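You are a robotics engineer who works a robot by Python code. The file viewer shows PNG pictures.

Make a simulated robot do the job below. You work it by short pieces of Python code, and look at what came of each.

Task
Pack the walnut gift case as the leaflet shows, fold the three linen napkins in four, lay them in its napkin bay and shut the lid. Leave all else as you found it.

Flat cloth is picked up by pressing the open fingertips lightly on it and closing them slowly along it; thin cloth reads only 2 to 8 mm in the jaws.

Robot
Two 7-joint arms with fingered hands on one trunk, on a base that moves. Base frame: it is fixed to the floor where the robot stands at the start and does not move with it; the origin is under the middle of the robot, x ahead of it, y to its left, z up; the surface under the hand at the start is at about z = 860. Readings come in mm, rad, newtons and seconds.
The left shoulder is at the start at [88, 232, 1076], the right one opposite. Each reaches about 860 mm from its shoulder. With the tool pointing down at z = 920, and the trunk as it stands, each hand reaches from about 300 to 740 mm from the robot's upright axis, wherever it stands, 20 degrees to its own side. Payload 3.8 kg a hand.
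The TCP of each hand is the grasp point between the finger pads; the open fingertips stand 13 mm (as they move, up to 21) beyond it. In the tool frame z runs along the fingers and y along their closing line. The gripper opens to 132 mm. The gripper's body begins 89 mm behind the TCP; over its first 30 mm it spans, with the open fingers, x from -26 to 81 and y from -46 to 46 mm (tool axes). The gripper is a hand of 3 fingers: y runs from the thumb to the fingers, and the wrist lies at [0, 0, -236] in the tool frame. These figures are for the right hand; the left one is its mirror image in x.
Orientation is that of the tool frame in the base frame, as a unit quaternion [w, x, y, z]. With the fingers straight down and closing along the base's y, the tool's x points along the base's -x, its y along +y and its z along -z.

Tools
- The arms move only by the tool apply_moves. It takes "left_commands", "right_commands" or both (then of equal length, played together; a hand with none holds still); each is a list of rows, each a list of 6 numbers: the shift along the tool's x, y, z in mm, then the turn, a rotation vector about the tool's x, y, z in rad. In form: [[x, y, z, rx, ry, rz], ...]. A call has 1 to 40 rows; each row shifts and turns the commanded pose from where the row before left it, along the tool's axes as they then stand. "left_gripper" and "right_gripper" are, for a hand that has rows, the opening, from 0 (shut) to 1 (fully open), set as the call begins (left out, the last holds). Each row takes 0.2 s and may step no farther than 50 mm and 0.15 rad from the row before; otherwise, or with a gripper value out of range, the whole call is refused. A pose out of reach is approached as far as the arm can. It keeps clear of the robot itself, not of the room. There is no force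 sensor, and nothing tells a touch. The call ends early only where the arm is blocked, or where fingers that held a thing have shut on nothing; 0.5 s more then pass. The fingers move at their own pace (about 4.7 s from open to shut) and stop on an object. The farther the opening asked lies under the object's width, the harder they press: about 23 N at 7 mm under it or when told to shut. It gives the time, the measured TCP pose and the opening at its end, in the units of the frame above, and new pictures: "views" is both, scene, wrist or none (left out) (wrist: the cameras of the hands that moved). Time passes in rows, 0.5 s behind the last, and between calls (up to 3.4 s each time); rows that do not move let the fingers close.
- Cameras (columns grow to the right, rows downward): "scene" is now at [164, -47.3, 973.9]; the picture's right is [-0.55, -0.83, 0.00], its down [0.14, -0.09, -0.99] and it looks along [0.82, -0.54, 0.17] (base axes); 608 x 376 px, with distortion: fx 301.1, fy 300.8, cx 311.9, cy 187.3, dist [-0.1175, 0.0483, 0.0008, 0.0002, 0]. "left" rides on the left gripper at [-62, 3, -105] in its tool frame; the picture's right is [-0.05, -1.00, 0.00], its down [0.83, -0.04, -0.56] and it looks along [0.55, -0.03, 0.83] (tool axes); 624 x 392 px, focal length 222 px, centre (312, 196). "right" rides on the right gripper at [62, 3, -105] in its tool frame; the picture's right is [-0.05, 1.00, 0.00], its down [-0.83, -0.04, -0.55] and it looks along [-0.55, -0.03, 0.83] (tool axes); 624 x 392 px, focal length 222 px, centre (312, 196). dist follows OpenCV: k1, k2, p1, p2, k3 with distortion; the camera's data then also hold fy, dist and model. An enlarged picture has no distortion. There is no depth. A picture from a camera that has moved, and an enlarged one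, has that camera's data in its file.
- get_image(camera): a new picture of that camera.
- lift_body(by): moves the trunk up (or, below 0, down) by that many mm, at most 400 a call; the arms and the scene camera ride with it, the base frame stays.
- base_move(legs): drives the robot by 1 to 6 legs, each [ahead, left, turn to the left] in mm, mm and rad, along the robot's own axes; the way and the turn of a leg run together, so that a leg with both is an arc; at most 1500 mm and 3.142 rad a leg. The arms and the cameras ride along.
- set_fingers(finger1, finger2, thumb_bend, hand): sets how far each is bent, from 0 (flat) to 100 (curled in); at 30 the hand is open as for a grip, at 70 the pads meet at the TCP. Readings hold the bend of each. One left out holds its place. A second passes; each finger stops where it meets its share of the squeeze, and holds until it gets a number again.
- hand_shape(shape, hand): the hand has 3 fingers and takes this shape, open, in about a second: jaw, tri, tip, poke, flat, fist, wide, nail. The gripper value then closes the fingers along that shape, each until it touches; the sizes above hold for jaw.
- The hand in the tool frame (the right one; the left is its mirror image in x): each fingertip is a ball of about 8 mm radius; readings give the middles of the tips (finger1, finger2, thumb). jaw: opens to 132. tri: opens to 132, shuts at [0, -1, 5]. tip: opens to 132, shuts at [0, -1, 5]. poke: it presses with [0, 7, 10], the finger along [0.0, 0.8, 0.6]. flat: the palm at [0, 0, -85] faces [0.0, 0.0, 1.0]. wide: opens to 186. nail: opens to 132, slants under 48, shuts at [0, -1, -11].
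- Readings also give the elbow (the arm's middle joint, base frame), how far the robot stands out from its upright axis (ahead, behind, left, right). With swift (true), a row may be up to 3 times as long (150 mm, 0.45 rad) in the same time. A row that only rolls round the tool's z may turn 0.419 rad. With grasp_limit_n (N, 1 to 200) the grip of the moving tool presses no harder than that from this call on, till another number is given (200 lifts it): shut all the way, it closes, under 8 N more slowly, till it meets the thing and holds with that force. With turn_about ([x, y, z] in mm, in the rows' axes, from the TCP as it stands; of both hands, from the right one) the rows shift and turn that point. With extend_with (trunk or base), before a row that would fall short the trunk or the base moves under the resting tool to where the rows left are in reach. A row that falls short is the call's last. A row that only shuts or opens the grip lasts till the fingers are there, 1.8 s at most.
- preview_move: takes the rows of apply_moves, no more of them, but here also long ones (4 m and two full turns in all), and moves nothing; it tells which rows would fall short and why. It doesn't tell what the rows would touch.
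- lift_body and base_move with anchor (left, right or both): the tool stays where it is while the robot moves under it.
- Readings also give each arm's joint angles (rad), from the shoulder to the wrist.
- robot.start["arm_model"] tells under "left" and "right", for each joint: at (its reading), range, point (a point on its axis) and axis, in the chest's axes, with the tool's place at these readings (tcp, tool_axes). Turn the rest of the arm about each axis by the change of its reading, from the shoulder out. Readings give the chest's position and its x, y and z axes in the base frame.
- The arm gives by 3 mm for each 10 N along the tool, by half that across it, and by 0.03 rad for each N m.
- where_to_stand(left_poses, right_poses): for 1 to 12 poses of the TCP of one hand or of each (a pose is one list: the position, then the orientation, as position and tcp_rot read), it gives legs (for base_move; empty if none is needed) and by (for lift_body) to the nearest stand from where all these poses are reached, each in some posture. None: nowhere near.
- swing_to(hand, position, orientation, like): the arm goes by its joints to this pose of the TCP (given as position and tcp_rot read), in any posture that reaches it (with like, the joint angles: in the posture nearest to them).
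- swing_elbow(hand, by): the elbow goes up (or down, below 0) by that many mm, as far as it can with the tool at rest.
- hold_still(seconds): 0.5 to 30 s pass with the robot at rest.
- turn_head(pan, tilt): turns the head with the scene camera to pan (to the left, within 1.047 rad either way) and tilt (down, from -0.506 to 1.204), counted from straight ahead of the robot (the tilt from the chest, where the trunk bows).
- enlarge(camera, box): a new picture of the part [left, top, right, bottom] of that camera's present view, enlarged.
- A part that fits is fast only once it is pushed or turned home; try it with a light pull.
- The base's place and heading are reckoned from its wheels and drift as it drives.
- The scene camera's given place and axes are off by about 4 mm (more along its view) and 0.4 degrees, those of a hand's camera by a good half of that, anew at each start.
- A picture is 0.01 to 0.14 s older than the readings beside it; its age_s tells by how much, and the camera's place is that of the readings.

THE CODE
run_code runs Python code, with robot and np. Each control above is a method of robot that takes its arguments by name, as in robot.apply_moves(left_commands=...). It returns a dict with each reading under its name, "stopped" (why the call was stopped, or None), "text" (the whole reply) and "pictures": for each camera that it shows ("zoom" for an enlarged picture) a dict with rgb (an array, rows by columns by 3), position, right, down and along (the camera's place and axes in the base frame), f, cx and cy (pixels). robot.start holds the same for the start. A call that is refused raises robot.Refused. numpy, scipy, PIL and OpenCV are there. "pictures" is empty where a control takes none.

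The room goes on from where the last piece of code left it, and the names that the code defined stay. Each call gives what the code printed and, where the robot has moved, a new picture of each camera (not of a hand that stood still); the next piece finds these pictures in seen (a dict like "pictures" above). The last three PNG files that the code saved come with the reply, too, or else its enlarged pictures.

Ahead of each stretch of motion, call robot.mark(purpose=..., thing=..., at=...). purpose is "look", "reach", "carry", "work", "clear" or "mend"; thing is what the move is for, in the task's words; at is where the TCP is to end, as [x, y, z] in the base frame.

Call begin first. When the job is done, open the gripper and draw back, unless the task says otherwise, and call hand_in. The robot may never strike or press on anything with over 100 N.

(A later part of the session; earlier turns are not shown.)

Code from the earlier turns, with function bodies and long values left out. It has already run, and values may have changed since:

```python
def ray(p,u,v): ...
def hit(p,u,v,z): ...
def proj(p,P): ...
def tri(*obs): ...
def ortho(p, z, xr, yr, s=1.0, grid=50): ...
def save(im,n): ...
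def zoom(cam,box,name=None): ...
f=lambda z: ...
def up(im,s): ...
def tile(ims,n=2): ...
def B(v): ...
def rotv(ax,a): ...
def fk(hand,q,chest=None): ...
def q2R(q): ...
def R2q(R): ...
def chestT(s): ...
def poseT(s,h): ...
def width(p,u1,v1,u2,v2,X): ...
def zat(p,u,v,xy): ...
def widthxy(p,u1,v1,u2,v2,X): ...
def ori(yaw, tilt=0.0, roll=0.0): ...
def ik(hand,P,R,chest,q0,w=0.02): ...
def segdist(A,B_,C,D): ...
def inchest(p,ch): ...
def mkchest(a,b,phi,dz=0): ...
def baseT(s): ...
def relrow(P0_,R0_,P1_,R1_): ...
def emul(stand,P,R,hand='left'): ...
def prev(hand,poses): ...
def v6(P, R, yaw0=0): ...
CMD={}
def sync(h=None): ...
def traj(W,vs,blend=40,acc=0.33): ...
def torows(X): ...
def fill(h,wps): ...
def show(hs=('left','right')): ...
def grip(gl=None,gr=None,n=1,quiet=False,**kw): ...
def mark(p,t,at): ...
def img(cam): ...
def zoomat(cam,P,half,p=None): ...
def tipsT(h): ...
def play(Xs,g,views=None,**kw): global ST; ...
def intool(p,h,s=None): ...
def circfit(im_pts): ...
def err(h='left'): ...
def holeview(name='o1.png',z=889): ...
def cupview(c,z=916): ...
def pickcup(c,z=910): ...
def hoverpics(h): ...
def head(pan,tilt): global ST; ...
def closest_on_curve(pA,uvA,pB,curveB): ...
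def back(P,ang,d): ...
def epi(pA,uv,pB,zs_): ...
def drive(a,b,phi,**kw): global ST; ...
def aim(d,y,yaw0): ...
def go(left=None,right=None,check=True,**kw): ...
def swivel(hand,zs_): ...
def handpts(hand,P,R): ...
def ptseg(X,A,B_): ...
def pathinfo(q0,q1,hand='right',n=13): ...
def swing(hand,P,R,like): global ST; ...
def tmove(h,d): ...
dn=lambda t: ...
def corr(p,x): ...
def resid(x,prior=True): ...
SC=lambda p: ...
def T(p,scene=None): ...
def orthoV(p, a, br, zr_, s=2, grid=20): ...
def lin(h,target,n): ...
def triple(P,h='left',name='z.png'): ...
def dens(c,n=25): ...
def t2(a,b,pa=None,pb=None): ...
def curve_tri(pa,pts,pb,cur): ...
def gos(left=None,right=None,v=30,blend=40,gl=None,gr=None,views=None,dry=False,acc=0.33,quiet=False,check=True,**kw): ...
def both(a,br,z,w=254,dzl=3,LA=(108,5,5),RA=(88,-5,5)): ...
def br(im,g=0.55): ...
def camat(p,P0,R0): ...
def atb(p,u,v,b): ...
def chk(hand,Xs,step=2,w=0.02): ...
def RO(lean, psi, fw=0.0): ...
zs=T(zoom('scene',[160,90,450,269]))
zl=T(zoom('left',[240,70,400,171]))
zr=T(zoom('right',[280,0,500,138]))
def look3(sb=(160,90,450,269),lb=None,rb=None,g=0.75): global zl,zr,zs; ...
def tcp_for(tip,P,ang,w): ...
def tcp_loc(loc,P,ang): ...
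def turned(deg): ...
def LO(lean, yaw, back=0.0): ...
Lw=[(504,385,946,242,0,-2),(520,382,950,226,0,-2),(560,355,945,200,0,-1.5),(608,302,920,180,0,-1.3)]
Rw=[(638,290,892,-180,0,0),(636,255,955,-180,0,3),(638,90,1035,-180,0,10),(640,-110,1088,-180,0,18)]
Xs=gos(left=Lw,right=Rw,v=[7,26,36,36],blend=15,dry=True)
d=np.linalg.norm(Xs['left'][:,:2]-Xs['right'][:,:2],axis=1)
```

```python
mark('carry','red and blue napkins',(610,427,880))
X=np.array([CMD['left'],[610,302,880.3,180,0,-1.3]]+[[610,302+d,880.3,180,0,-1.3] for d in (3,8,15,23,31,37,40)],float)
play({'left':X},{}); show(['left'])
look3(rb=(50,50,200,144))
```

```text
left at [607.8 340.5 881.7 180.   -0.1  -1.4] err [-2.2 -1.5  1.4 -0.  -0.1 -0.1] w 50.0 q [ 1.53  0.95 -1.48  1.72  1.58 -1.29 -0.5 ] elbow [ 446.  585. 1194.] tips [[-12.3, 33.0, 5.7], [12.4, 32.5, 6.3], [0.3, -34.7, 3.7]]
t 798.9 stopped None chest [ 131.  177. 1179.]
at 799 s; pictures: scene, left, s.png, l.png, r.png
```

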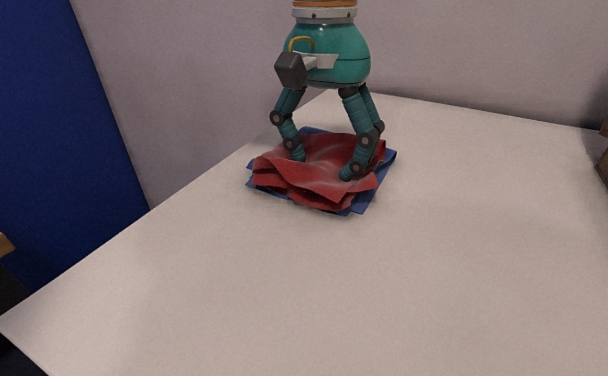

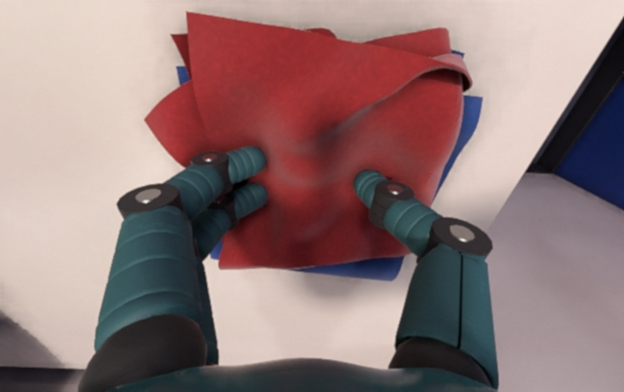

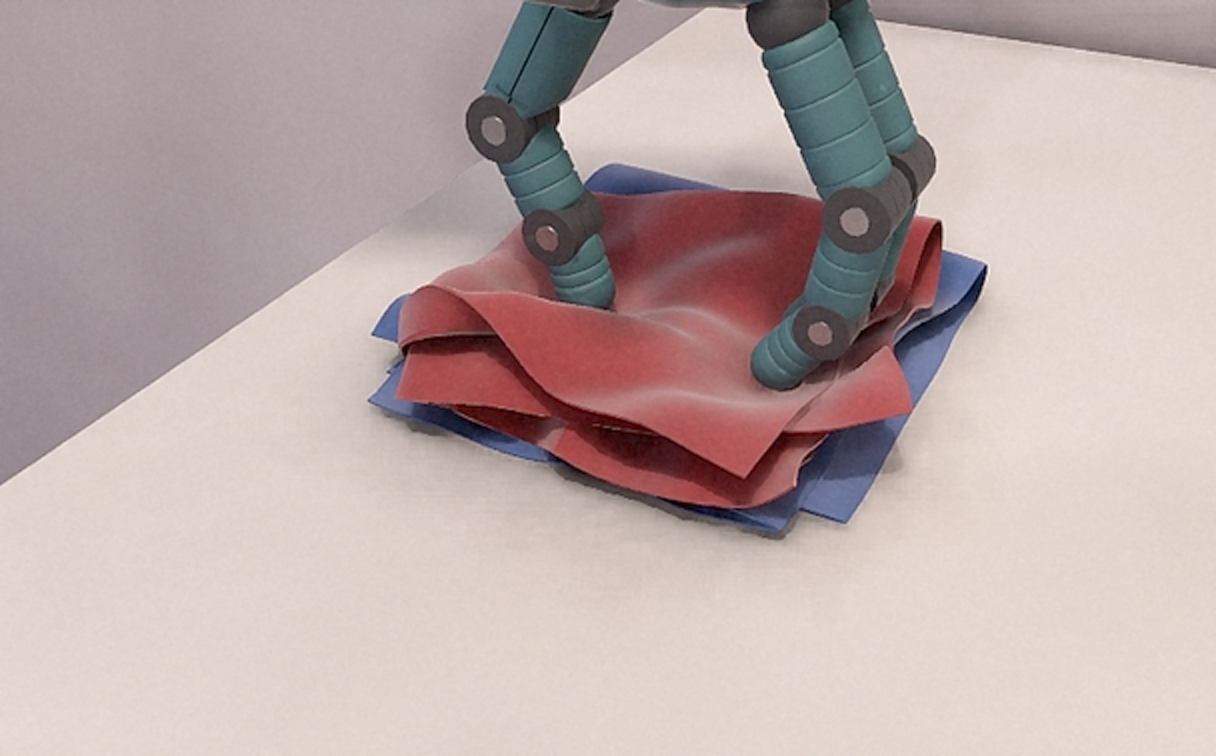

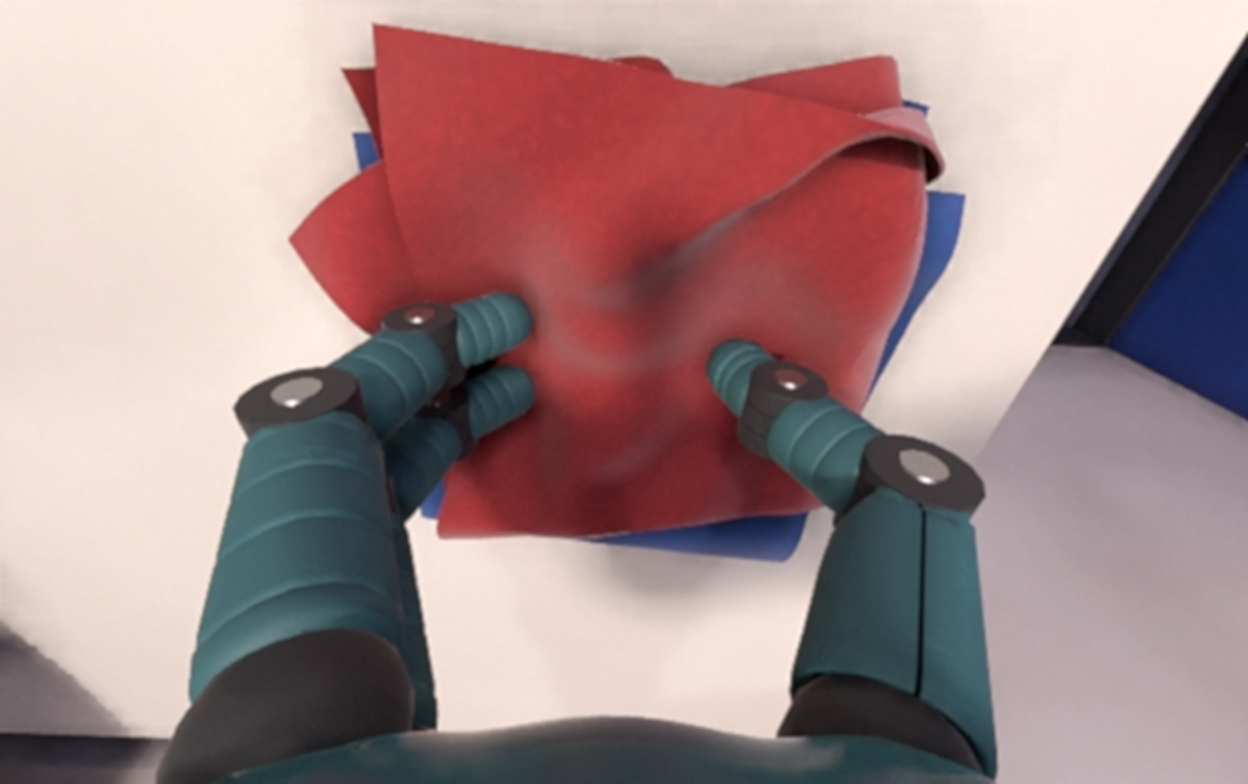

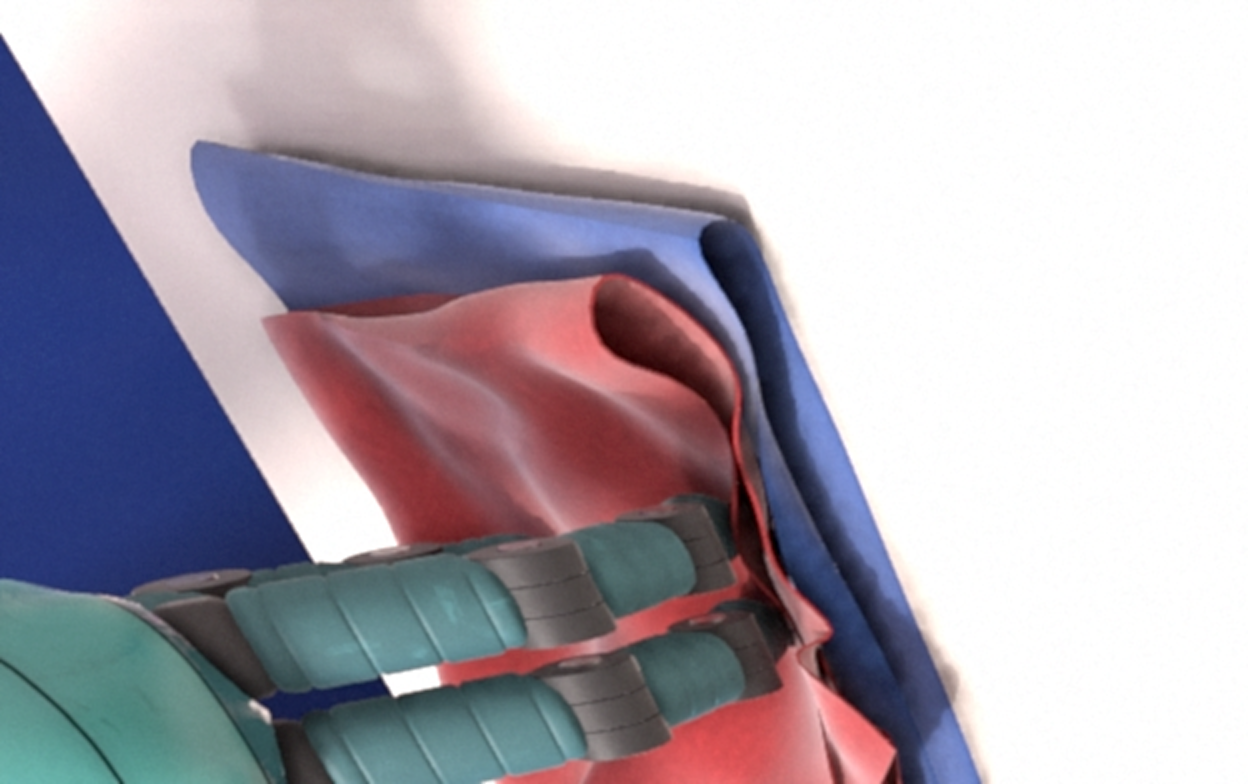

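```python
for n,(a,b) in dict(P=((372,334),(964,194)),bNL=((368,402),(928,107)),bNR=((845,522),(353,133))).items():
    print(n,t2(a,b,zs,zl))
print('bFL',t2((788,560),(197,141),zl,zr))
```

```text
P (array([560.83, 420.52, 873.37]), [1.8, 1.8])
bNL (array([544.29, 411.08, 862.65]), [2.0, 2.0])
bNR (array([556.42, 274.75, 862.27]), [1.6, 1.6])
bFL (array([697.24, 412.93, 875.18]), [1.5, 1.5])
at 799 s; pictures: none, as the robot has not moved
```

```python
mark('carry','red and blue napkins',(610,435,880))
X=np.array([CMD['left']]+[[610,342+d,880.4,180,0,-1.3] for d in (3,9,18,28,38,48,58,68,77,85,90,93)],float)
play({'left':X},{}); show(['left'])
look3(sb=(100,70,390,249),rb=(20,50,170,144))
```

```text
left at [607.5 434.1 881.6 180.   -0.1  -1.3] err [-2.5 -0.9  1.2 -0.  -0.1 -0. ] w 51.4 q [ 1.47  1.16 -1.48  1.74  1.61 -1.26 -0.7 ] elbow [ 403.  639. 1204.] tips [[-12.2, 32.6, 5.8], [12.2, 32.7, 5.5], [-0.3, -35.3, 2.7]]
t 802.1 stopped None chest [ 130.  177. 1180.]
at 803 s; pictures: scene, left, s.png, l.png, r.png
```

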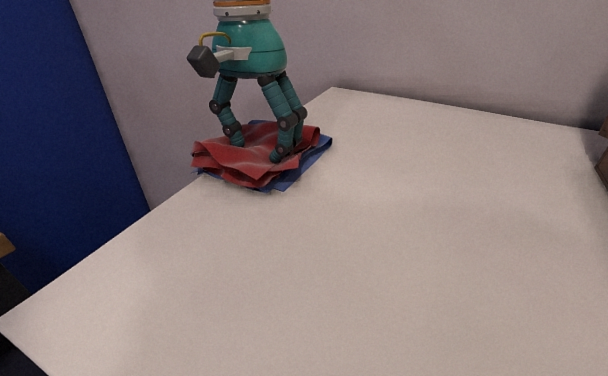

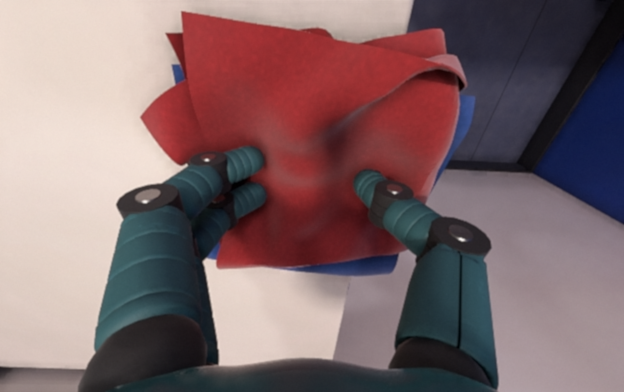

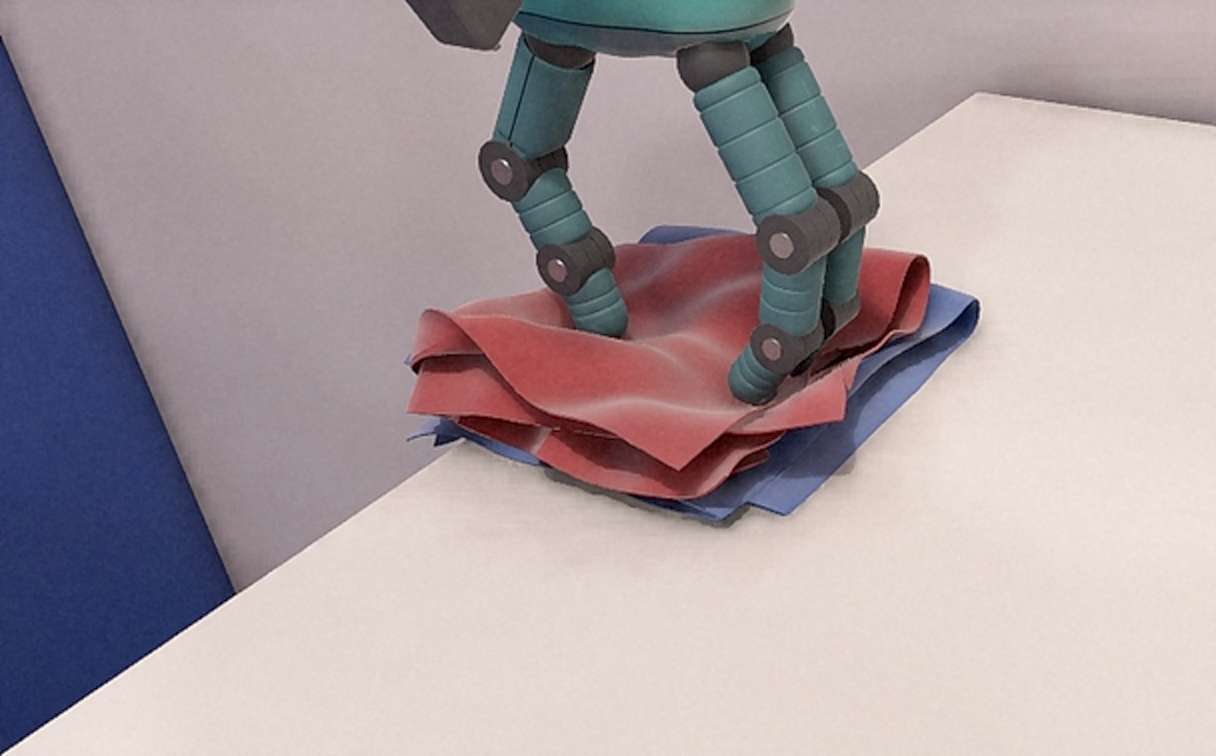

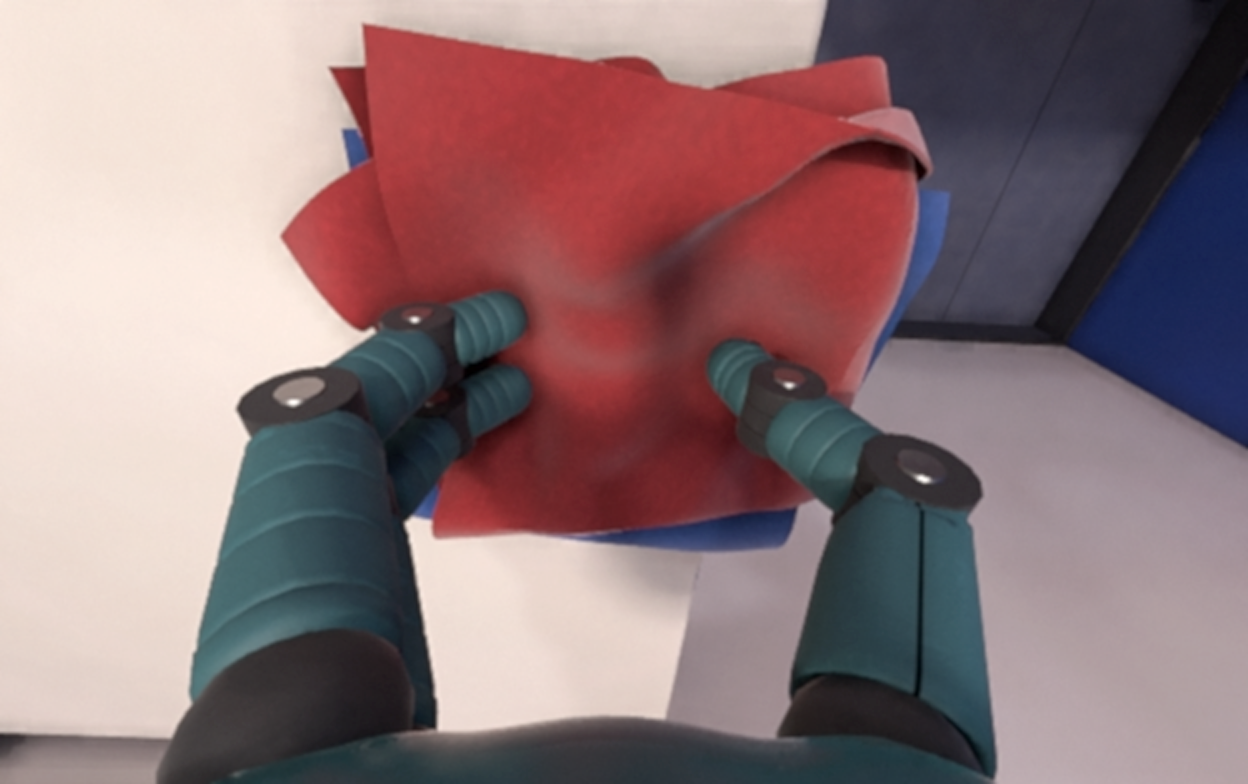

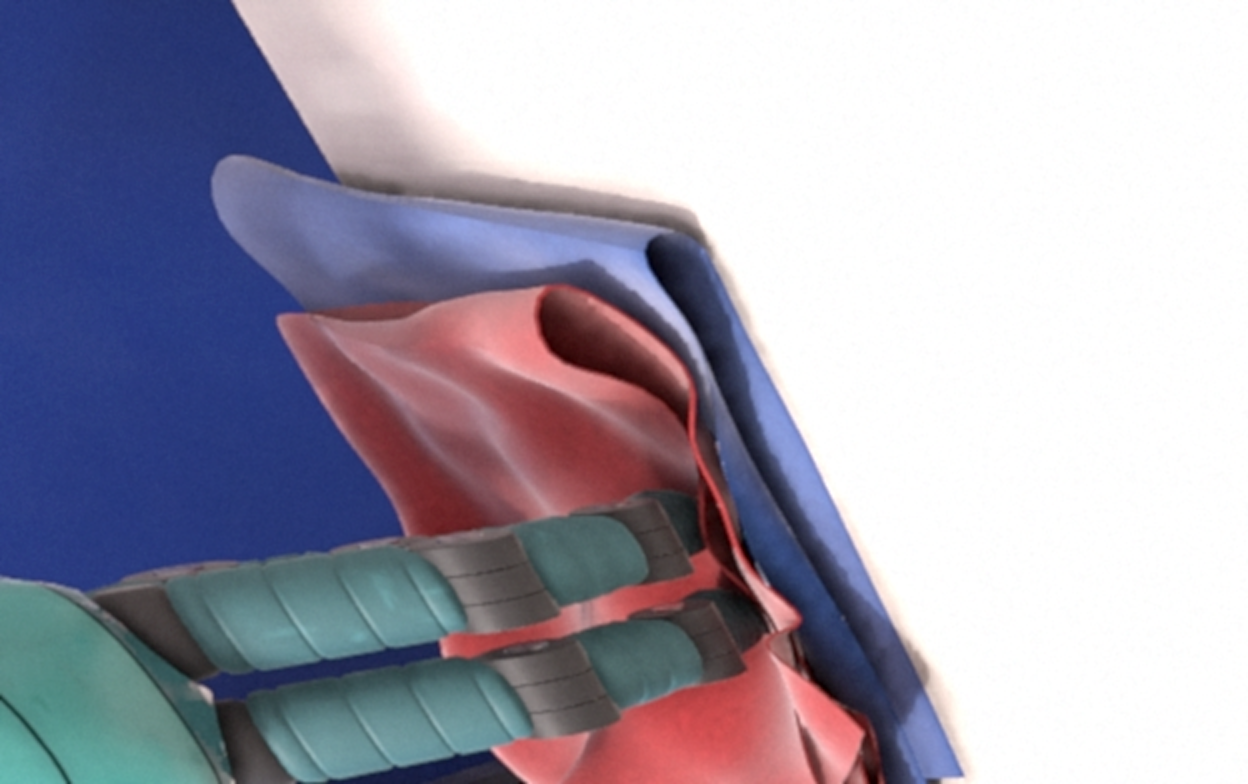

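```python
for n,(a,b) in dict(P=((405,363),(948,192)),bNR=((786,515),(343,128))).items():
    print(n,t2(a,b,zs,zl))
print('bFL',t2((785,547),(228,156),zl,zr))
print('edge',hit(zl,826/2,0,861),hit(zl,697/2,565/2,861),hit(zl,668/2,715/2,861))
print('spine',[hit(zl,u/2,v/2,z).round() for u,v in ((915,230),(890,310),(857,385)) for z in (875,885)])
print('bNL', hit(zs,407/2,441/2,858), hit(zs,407/2,441/2,850))
```

```text
P (array([560.11, 510.81, 872.43]), [2.0, 2.0])
bNR (array([555.1 , 366.09, 863.23]), [1.8, 1.8])
bFL (array([697.21, 506.53, 869.03]), [0.9, 0.9])
edge [527.33 473.94 861.  ] [721.85 474.39 861.  ] [880.29 478.15 861.  ]
spine [array([569., 503., 875.]), array([567., 497., 885.]), array([590., 505., 875.]), array([586., 499., 885.]), array([614., 504., 875.]), array([608., 498., 885.])]
bNL [540.53 497.96 858.  ] [548.94 509.01 850.  ]
at 803 s; pictures: none, as the robot has not moved
```

```python
S=(180,0,-55); aa=612
mark('reach','red and blue napkins',(aa,490,871))
W=[(610,435,890,180,0,-1.3),(611,452,922,180,0,-8),(aa,504,928,180,0,-32),(aa,502,890,180,0,-50),(aa,491,871)+S]
Xs=gos(left=W,v=[6,16,26,22,14],blend=12,dry=True)
chk('left',Xs['left'],4)
for x in Xs['left'][::2]:
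    R=ori(*x[3:]); print((x[:3]+R@[0,50,5.5]).round(),(x[:3]+R@[0,-50,4]).round())
```

```text
15 rows: every row is in reach
left 
[610. 435. 880. 180.   0.  -1.] [ 1.47  1.15 -1.48  1.73  1.6  -1.26 -0.71] 0.0 elbow [ 403.  639. 1203.] leaf 711
[611. 453. 921. 180.   0.  -9.] [ 1.46  1.28 -1.4   1.72  1.76 -1.25 -0.87] 0.0 elbow [ 376.  663. 1218.] leaf 746
[612. 497. 927. 180.   0. -29.] [ 1.24  1.4  -1.25  1.53  2.15 -1.18 -1.34] 0.0 elbow [ 332.  695. 1200.] leaf 792
[612. 502. 897. 180.   0. -47.] [ 1.02  1.32 -1.12  1.3   2.44 -1.23 -1.69] 0.0 elbow [ 328.  696. 1150.] leaf 805
[612. 491. 871. 180.   0. -55.] [ 0.93  1.22 -1.08  1.17  2.55 -1.27 -1.82] 0.0 elbow [ 333.  686. 1115.] leaf 801
[610. 385. 876.] [610. 485. 875.]
[610. 388. 892.] [610. 488. 889.]
[611. 403. 923.] [611. 502. 909.]
[611. 426. 936.] [611. 521. 905.]
[612. 451. 947.] [612. 539. 900.]
[612. 461. 942.] [612. 540. 881.]
[612. 464. 929.] [612. 534. 858.]
[612. 460. 913.] [612. 521. 834.]
at 803 s; pictures: scene
```

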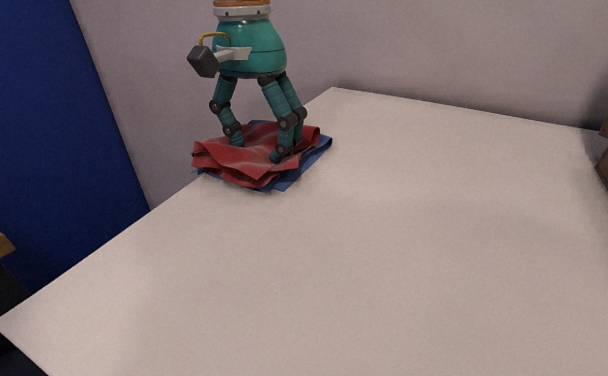

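```python
play({'left':np.array([CMD['left'],[610,435,884,180,0,-1.3],[610,435,892,180,0,-1.3],[610,436,904,180,0,-1.6],[610,440,916,180,0,-3]],float)},{})
gos(left=[(611,462,930,180,0,-12),(aa,504,928,180,0,-32),(aa,502,890,180,0,-50),(aa,491,871)+S],v=[22,26,22,14],blend=15,gl=84)
look3(sb=(100,70,390,249),rb=(20,50,170,144))
print(tipsT('left'))
```

```text
left at [609.6 490.3 871.4 179.9  -0.2 -55.1] err [-2.4 -0.7  0.4 -0.1 -0.2 -0.1] w 82.5 q [ 0.96  1.24 -1.13  1.19  2.58 -1.26 -1.83] elbow [ 334.  688. 1121.] tips [[-12.1, 49.8, 5.1], [11.2, 49.9, 4.8], [0.6, -50.9, 3.8]]
t 807.0 stopped None chest [ 132.  177. 1179.]
[[597.56 457.6  909.35]
 [620.86 457.73 909.51]
 [610.06 516.31 827.5 ]]
at 807 s; pictures: scene, left, s.png, l.png, r.png
```

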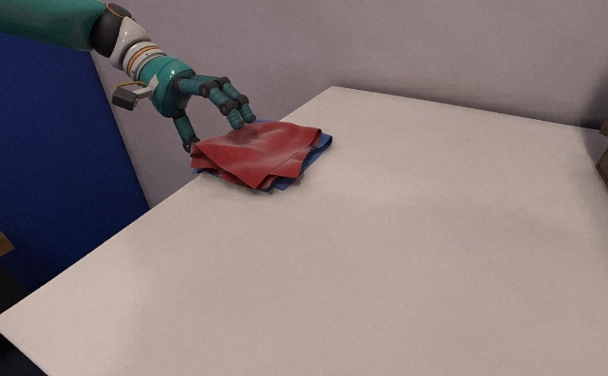

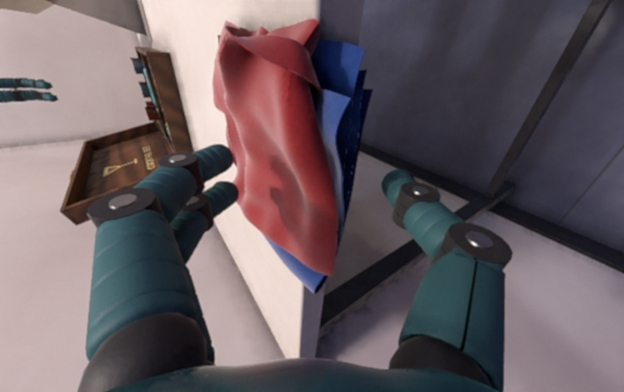

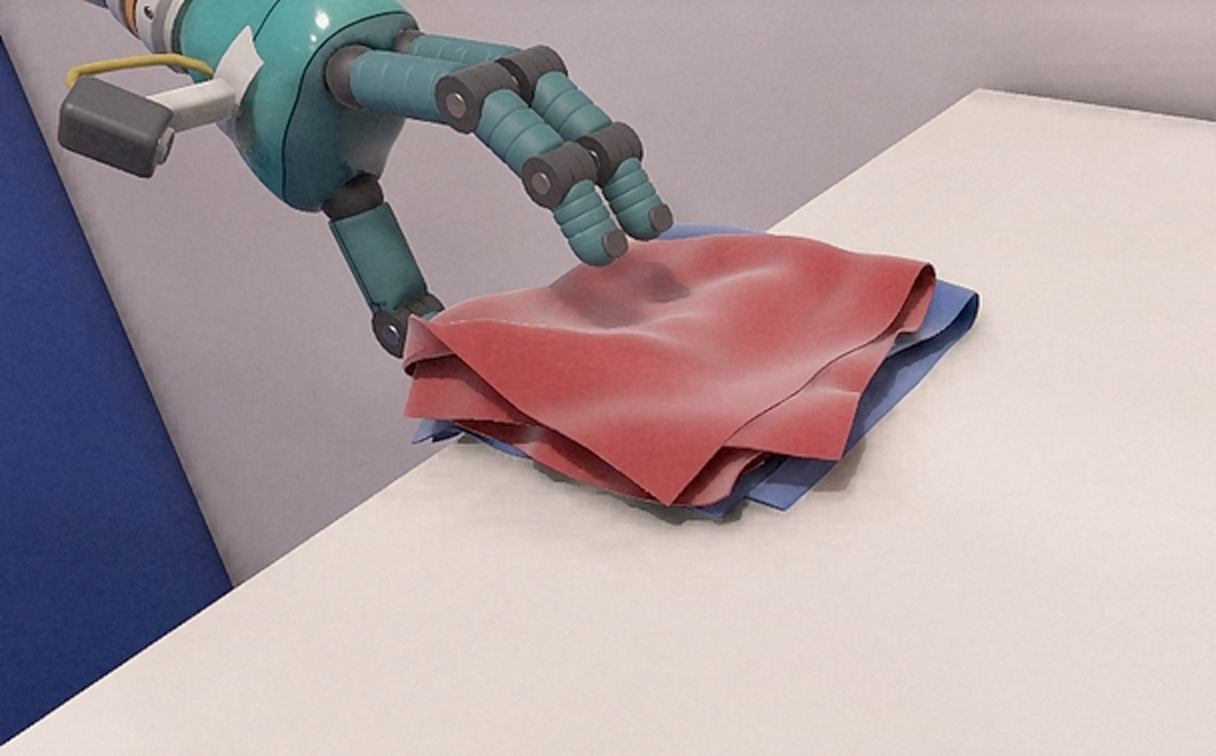

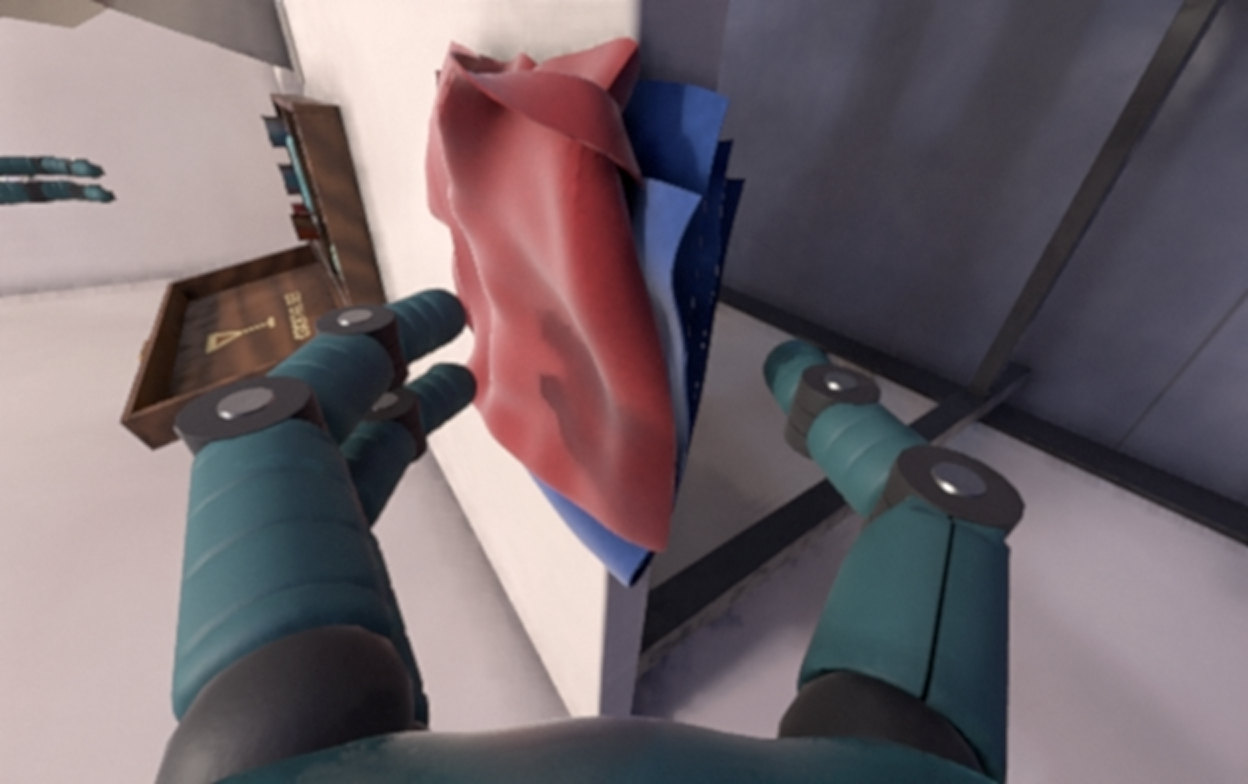

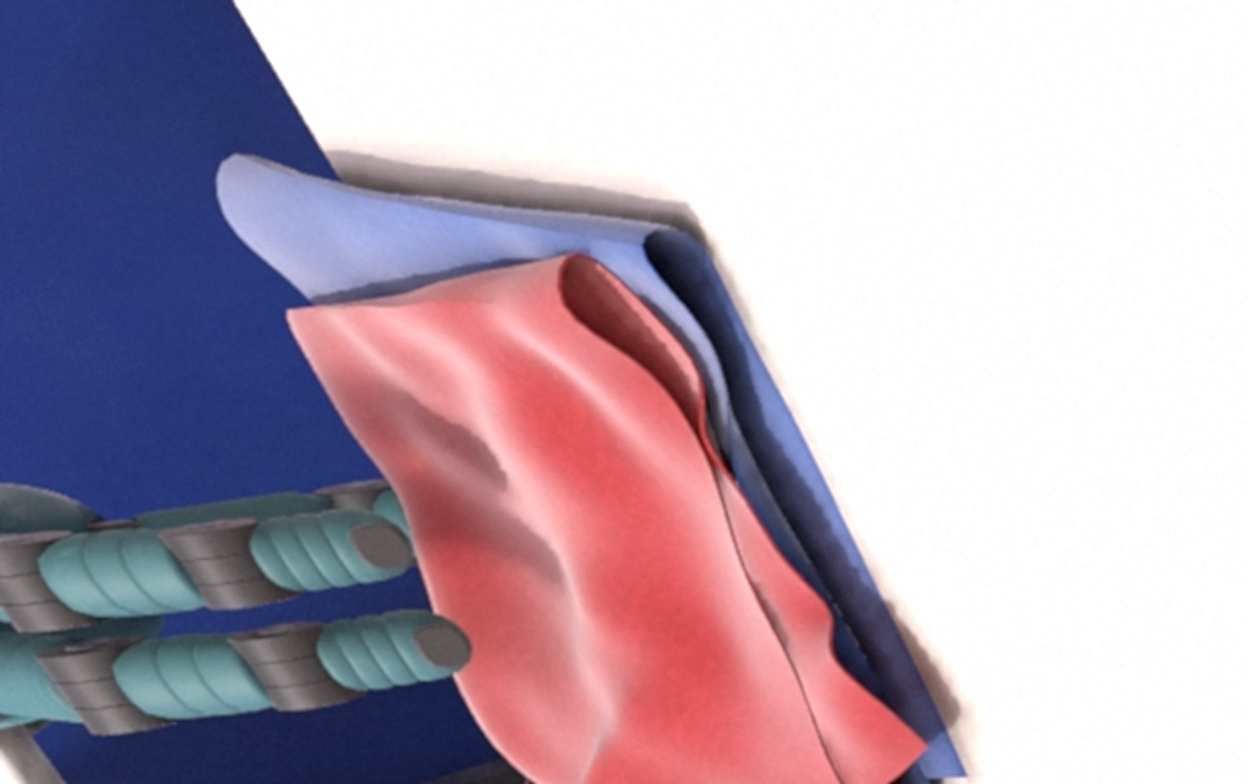

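```python
mark('reach','red and blue napkins',(aa,462.5,871))
gos(left=[(aa,462.5,871)+S],v=9,quiet=True)
look3(sb=(100,70,390,249),rb=(20,50,170,144))
print(tipsT('left'))
```

```text
[[597.44 428.9  908.47]
 [620.74 429.03 908.62]
 [609.9  487.82 826.77]]
at 808 s; pictures: scene, left, s.png, l.png, r.png
```

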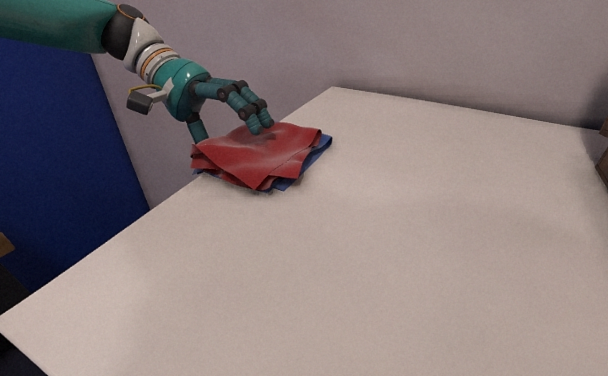

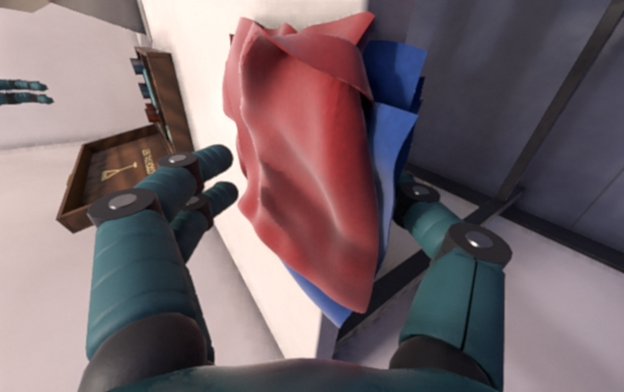

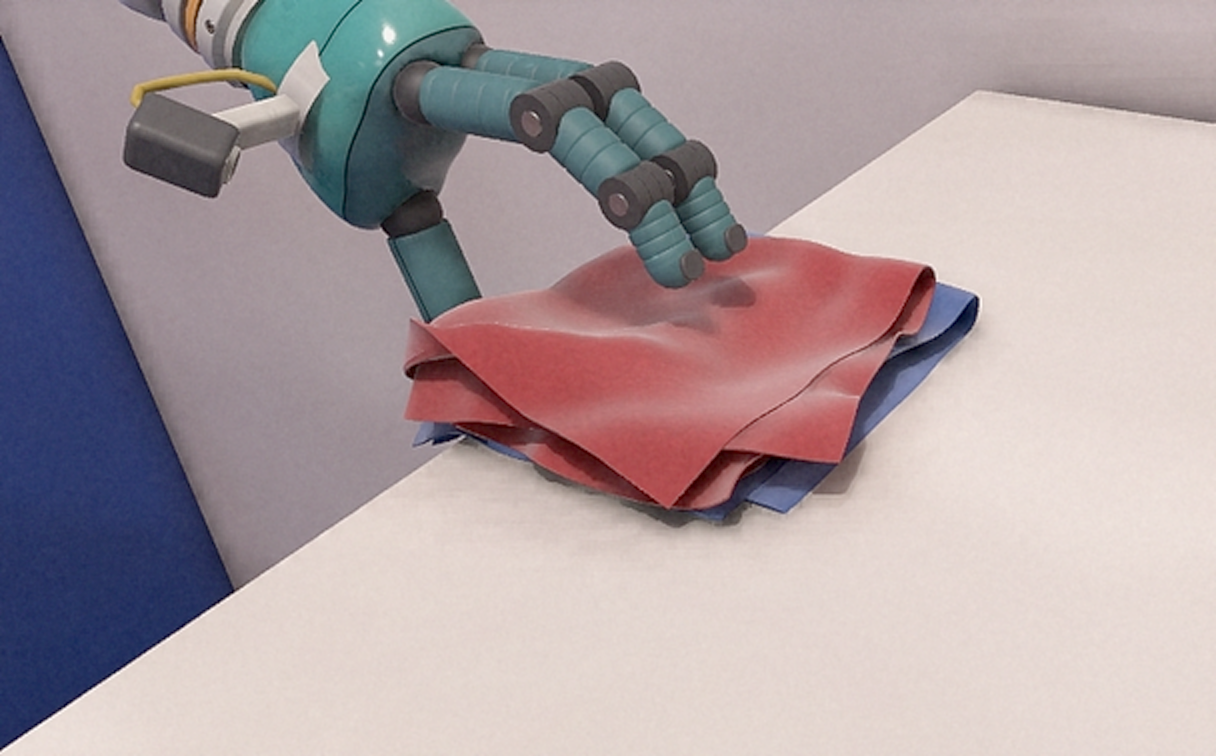

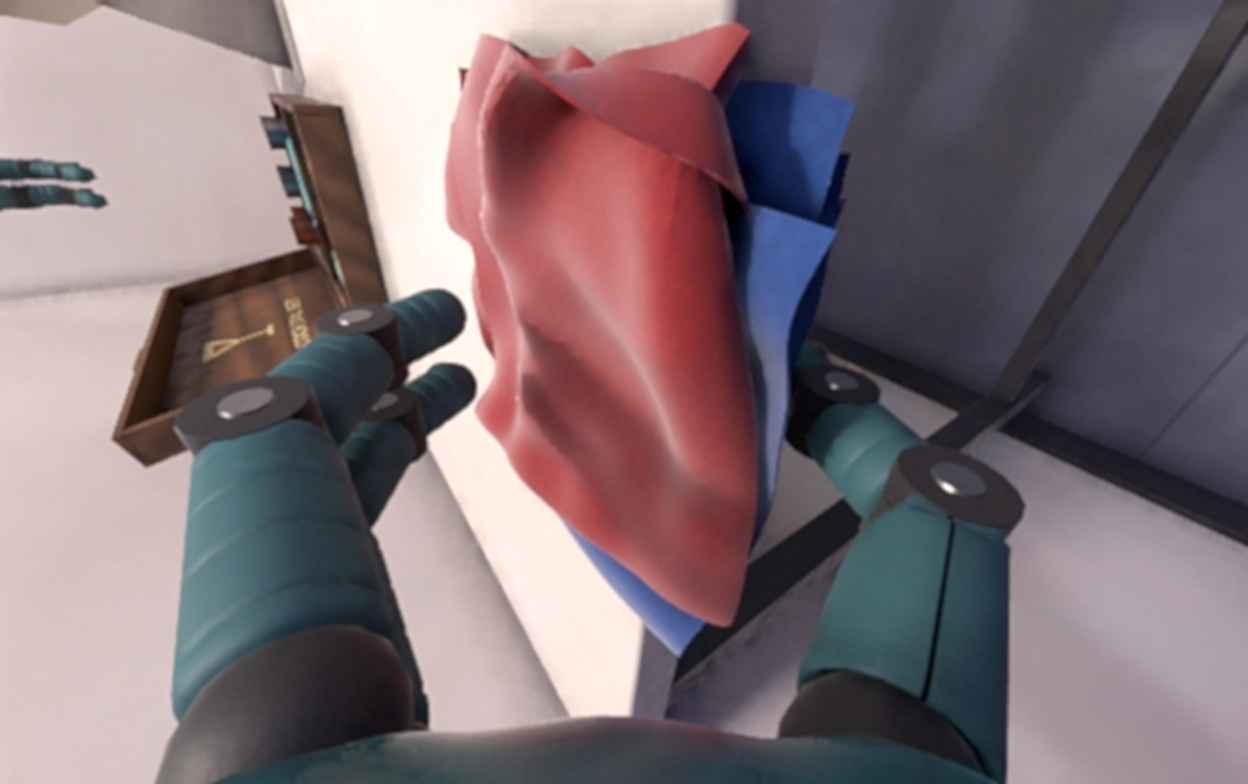

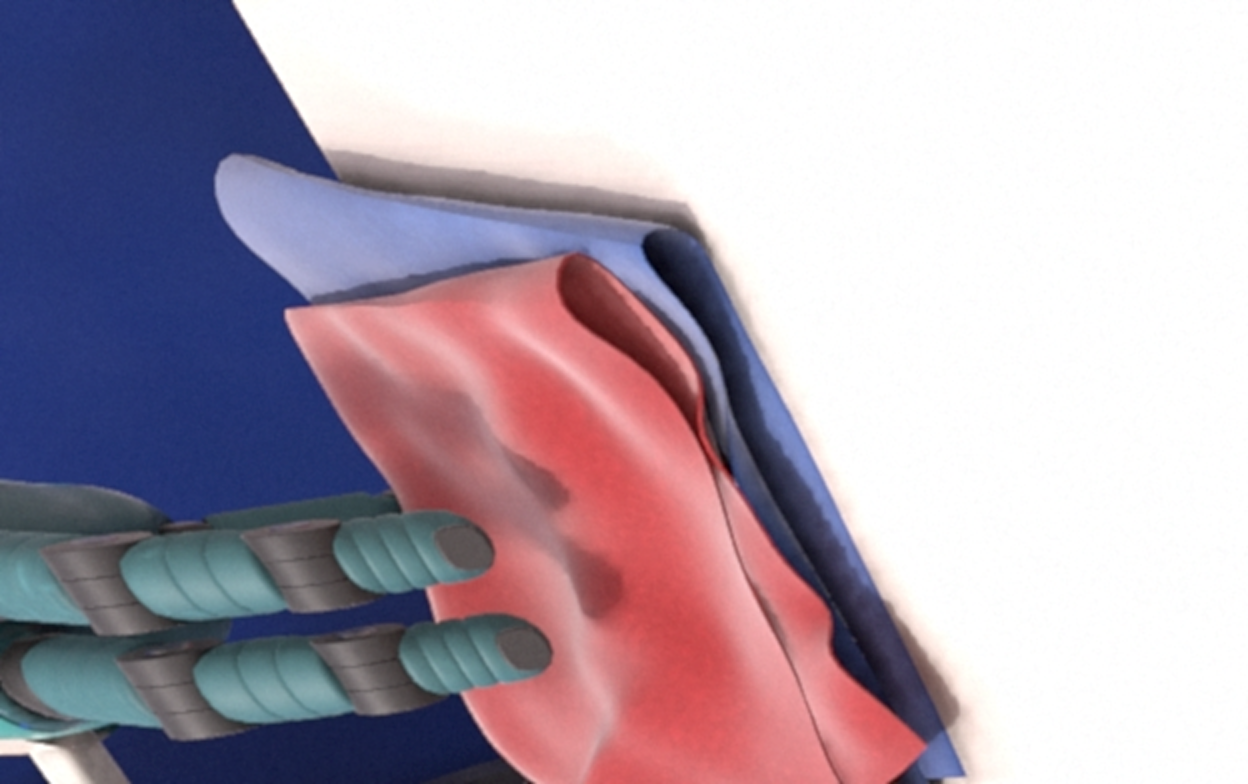

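```python
mark('reach','red and blue napkins',(aa,485,876))
play({'left':lin('left',(aa,480,874)+S,10)},{'left':27}); show(['left']); print(tipsT('left'))
look3(sb=(100,70,390,249),rb=(20,50,170,144))
```

```text
left at [609.6 480.  873.1 179.9  -0.3 -54.9] err [-2.4  0.  -0.9 -0.1 -0.3  0.1] w 27.8 q [ 0.9   1.22 -1.02  1.22  2.5  -1.26 -1.77] elbow [ 330.  687. 1111.] tips [[-11.7, 21.2, 5.2], [12.5, 21.0, 5.0], [-0.5, -23.7, 4.7]]
t 810.5 stopped None chest [ 131.  177. 1179.]
[[597.91 463.59 887.51]
 [622.11 463.81 887.35]
 [609.   489.78 851.01]]
at 811 s; pictures: scene, left, s.png, l.png, r.png
```

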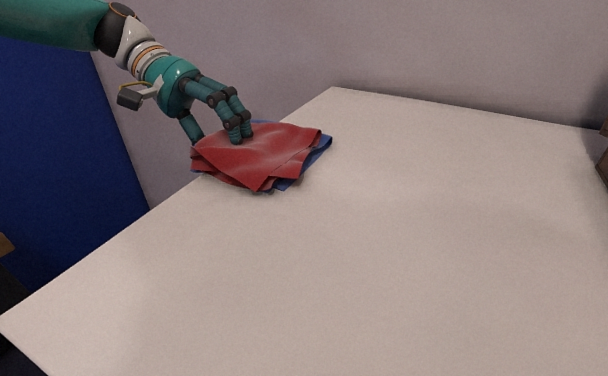

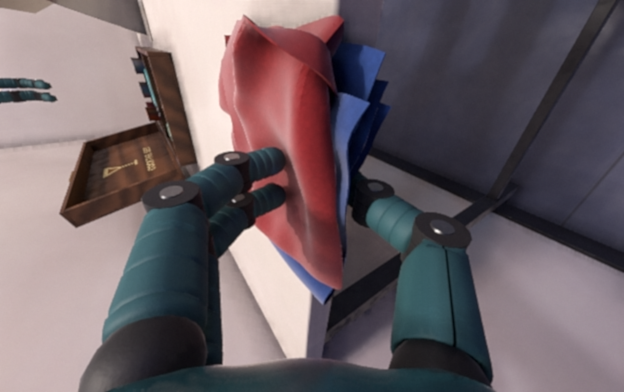

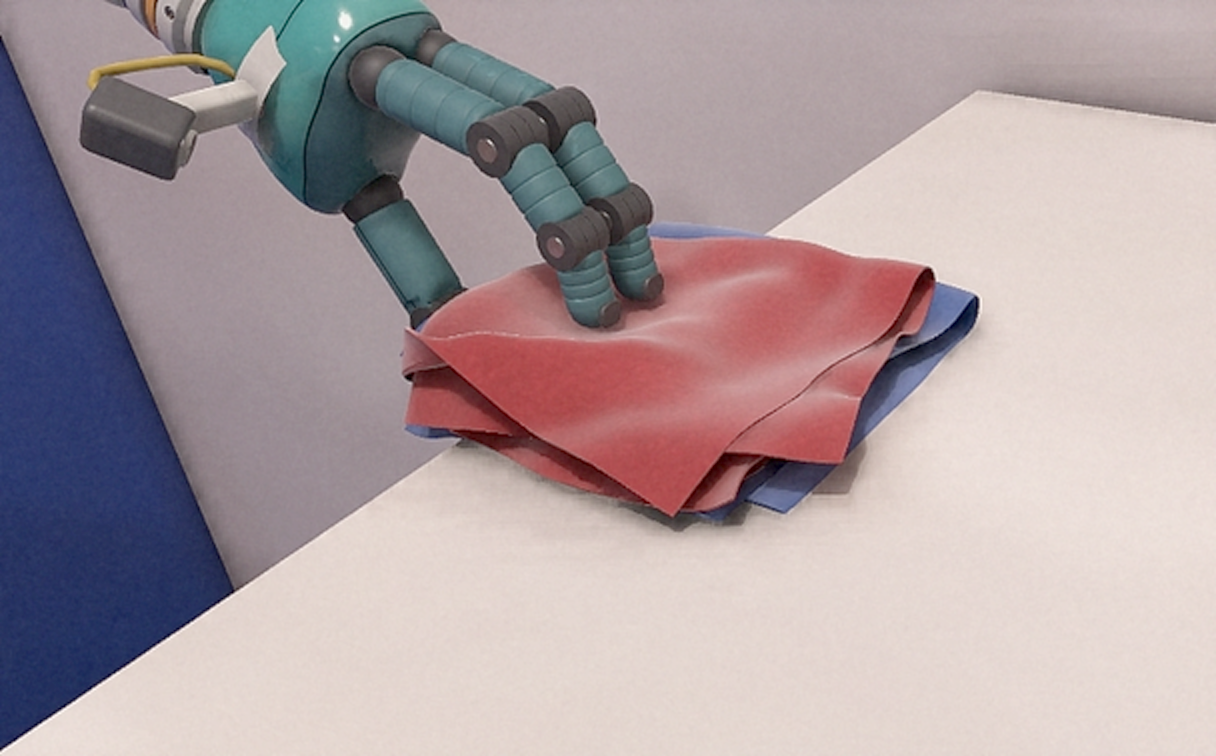

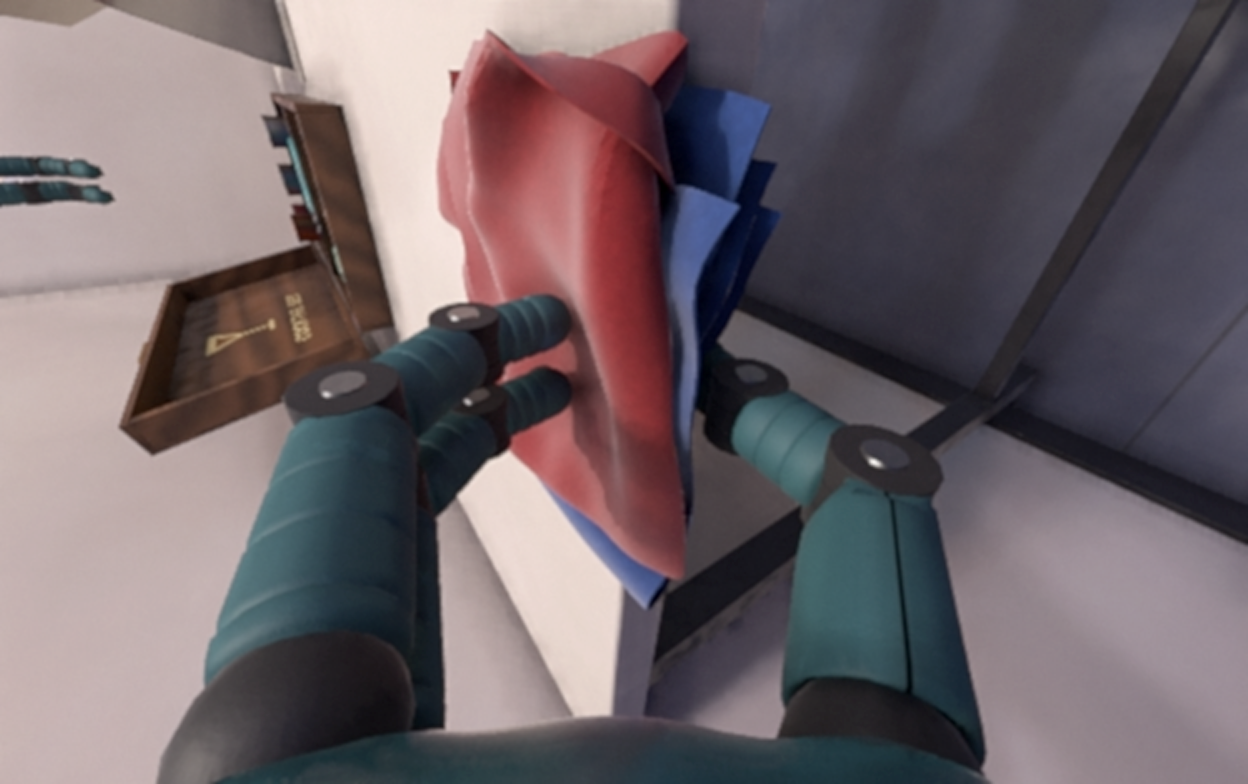

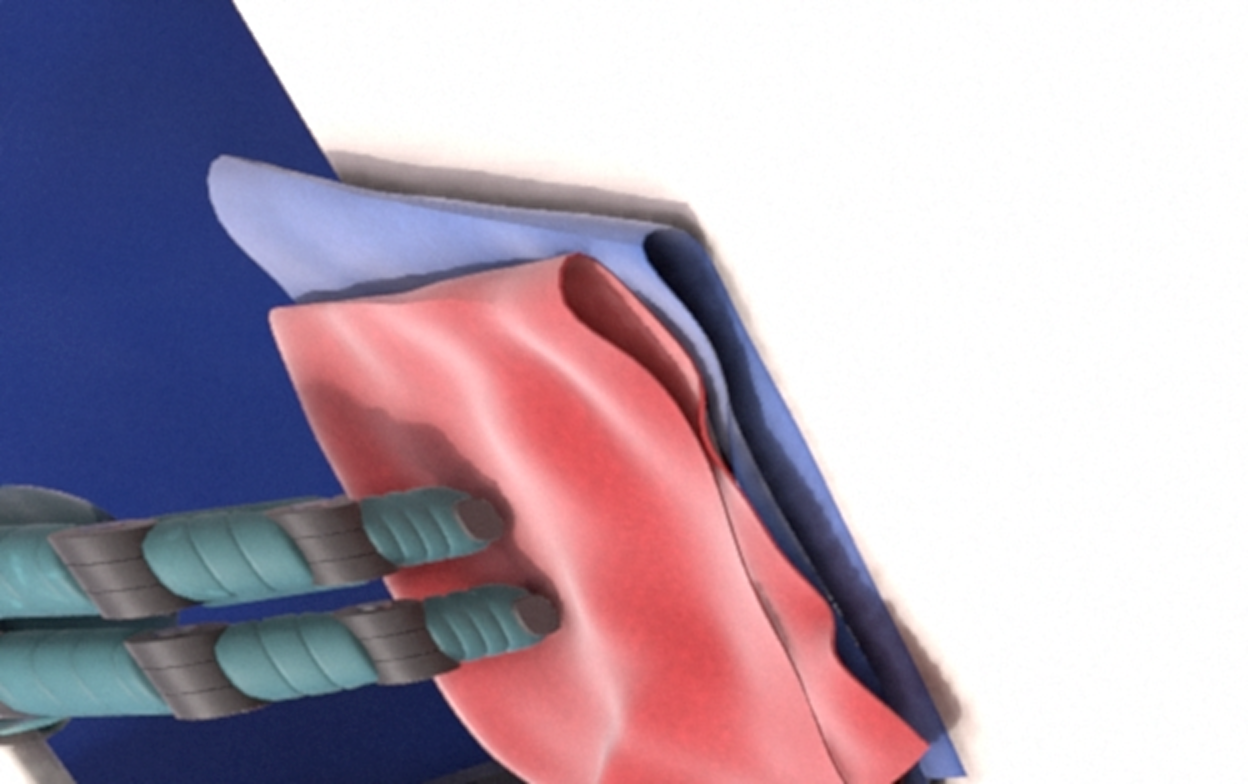

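```python
X=lin('left',(aa,485,876.5)+S,3); X=np.concatenate([X,[X[-1]]*3])
play({'left':X},{'left':0}); show(['left']); print(tipsT('left'))
look3(sb=(100,70,390,249),lb=(200,60,440,310),rb=(20,50,170,144))
```

```text
left at [609.6 484.9 876.1 179.8  -0.3 -55. ] err [-2.4 -0.1 -0.4 -0.2 -0.3  0. ] w 0.0 q [ 0.9   1.23 -1.01  1.21  2.5  -1.27 -1.77] elbow [ 329.  689. 1112.] tips [[-11.4, 8.5, 6.0], [11.6, 7.8, 6.4], [0.3, -11.9, 5.4]]
t 812.2 stopped None chest [ 131.  177. 1179.]
[[598.22 475.12 879.67]
 [621.22 475.13 878.76]
 [609.88 487.3  863.26]]
at 812 s; pictures: scene, left, s.png, l.png, r.png
```

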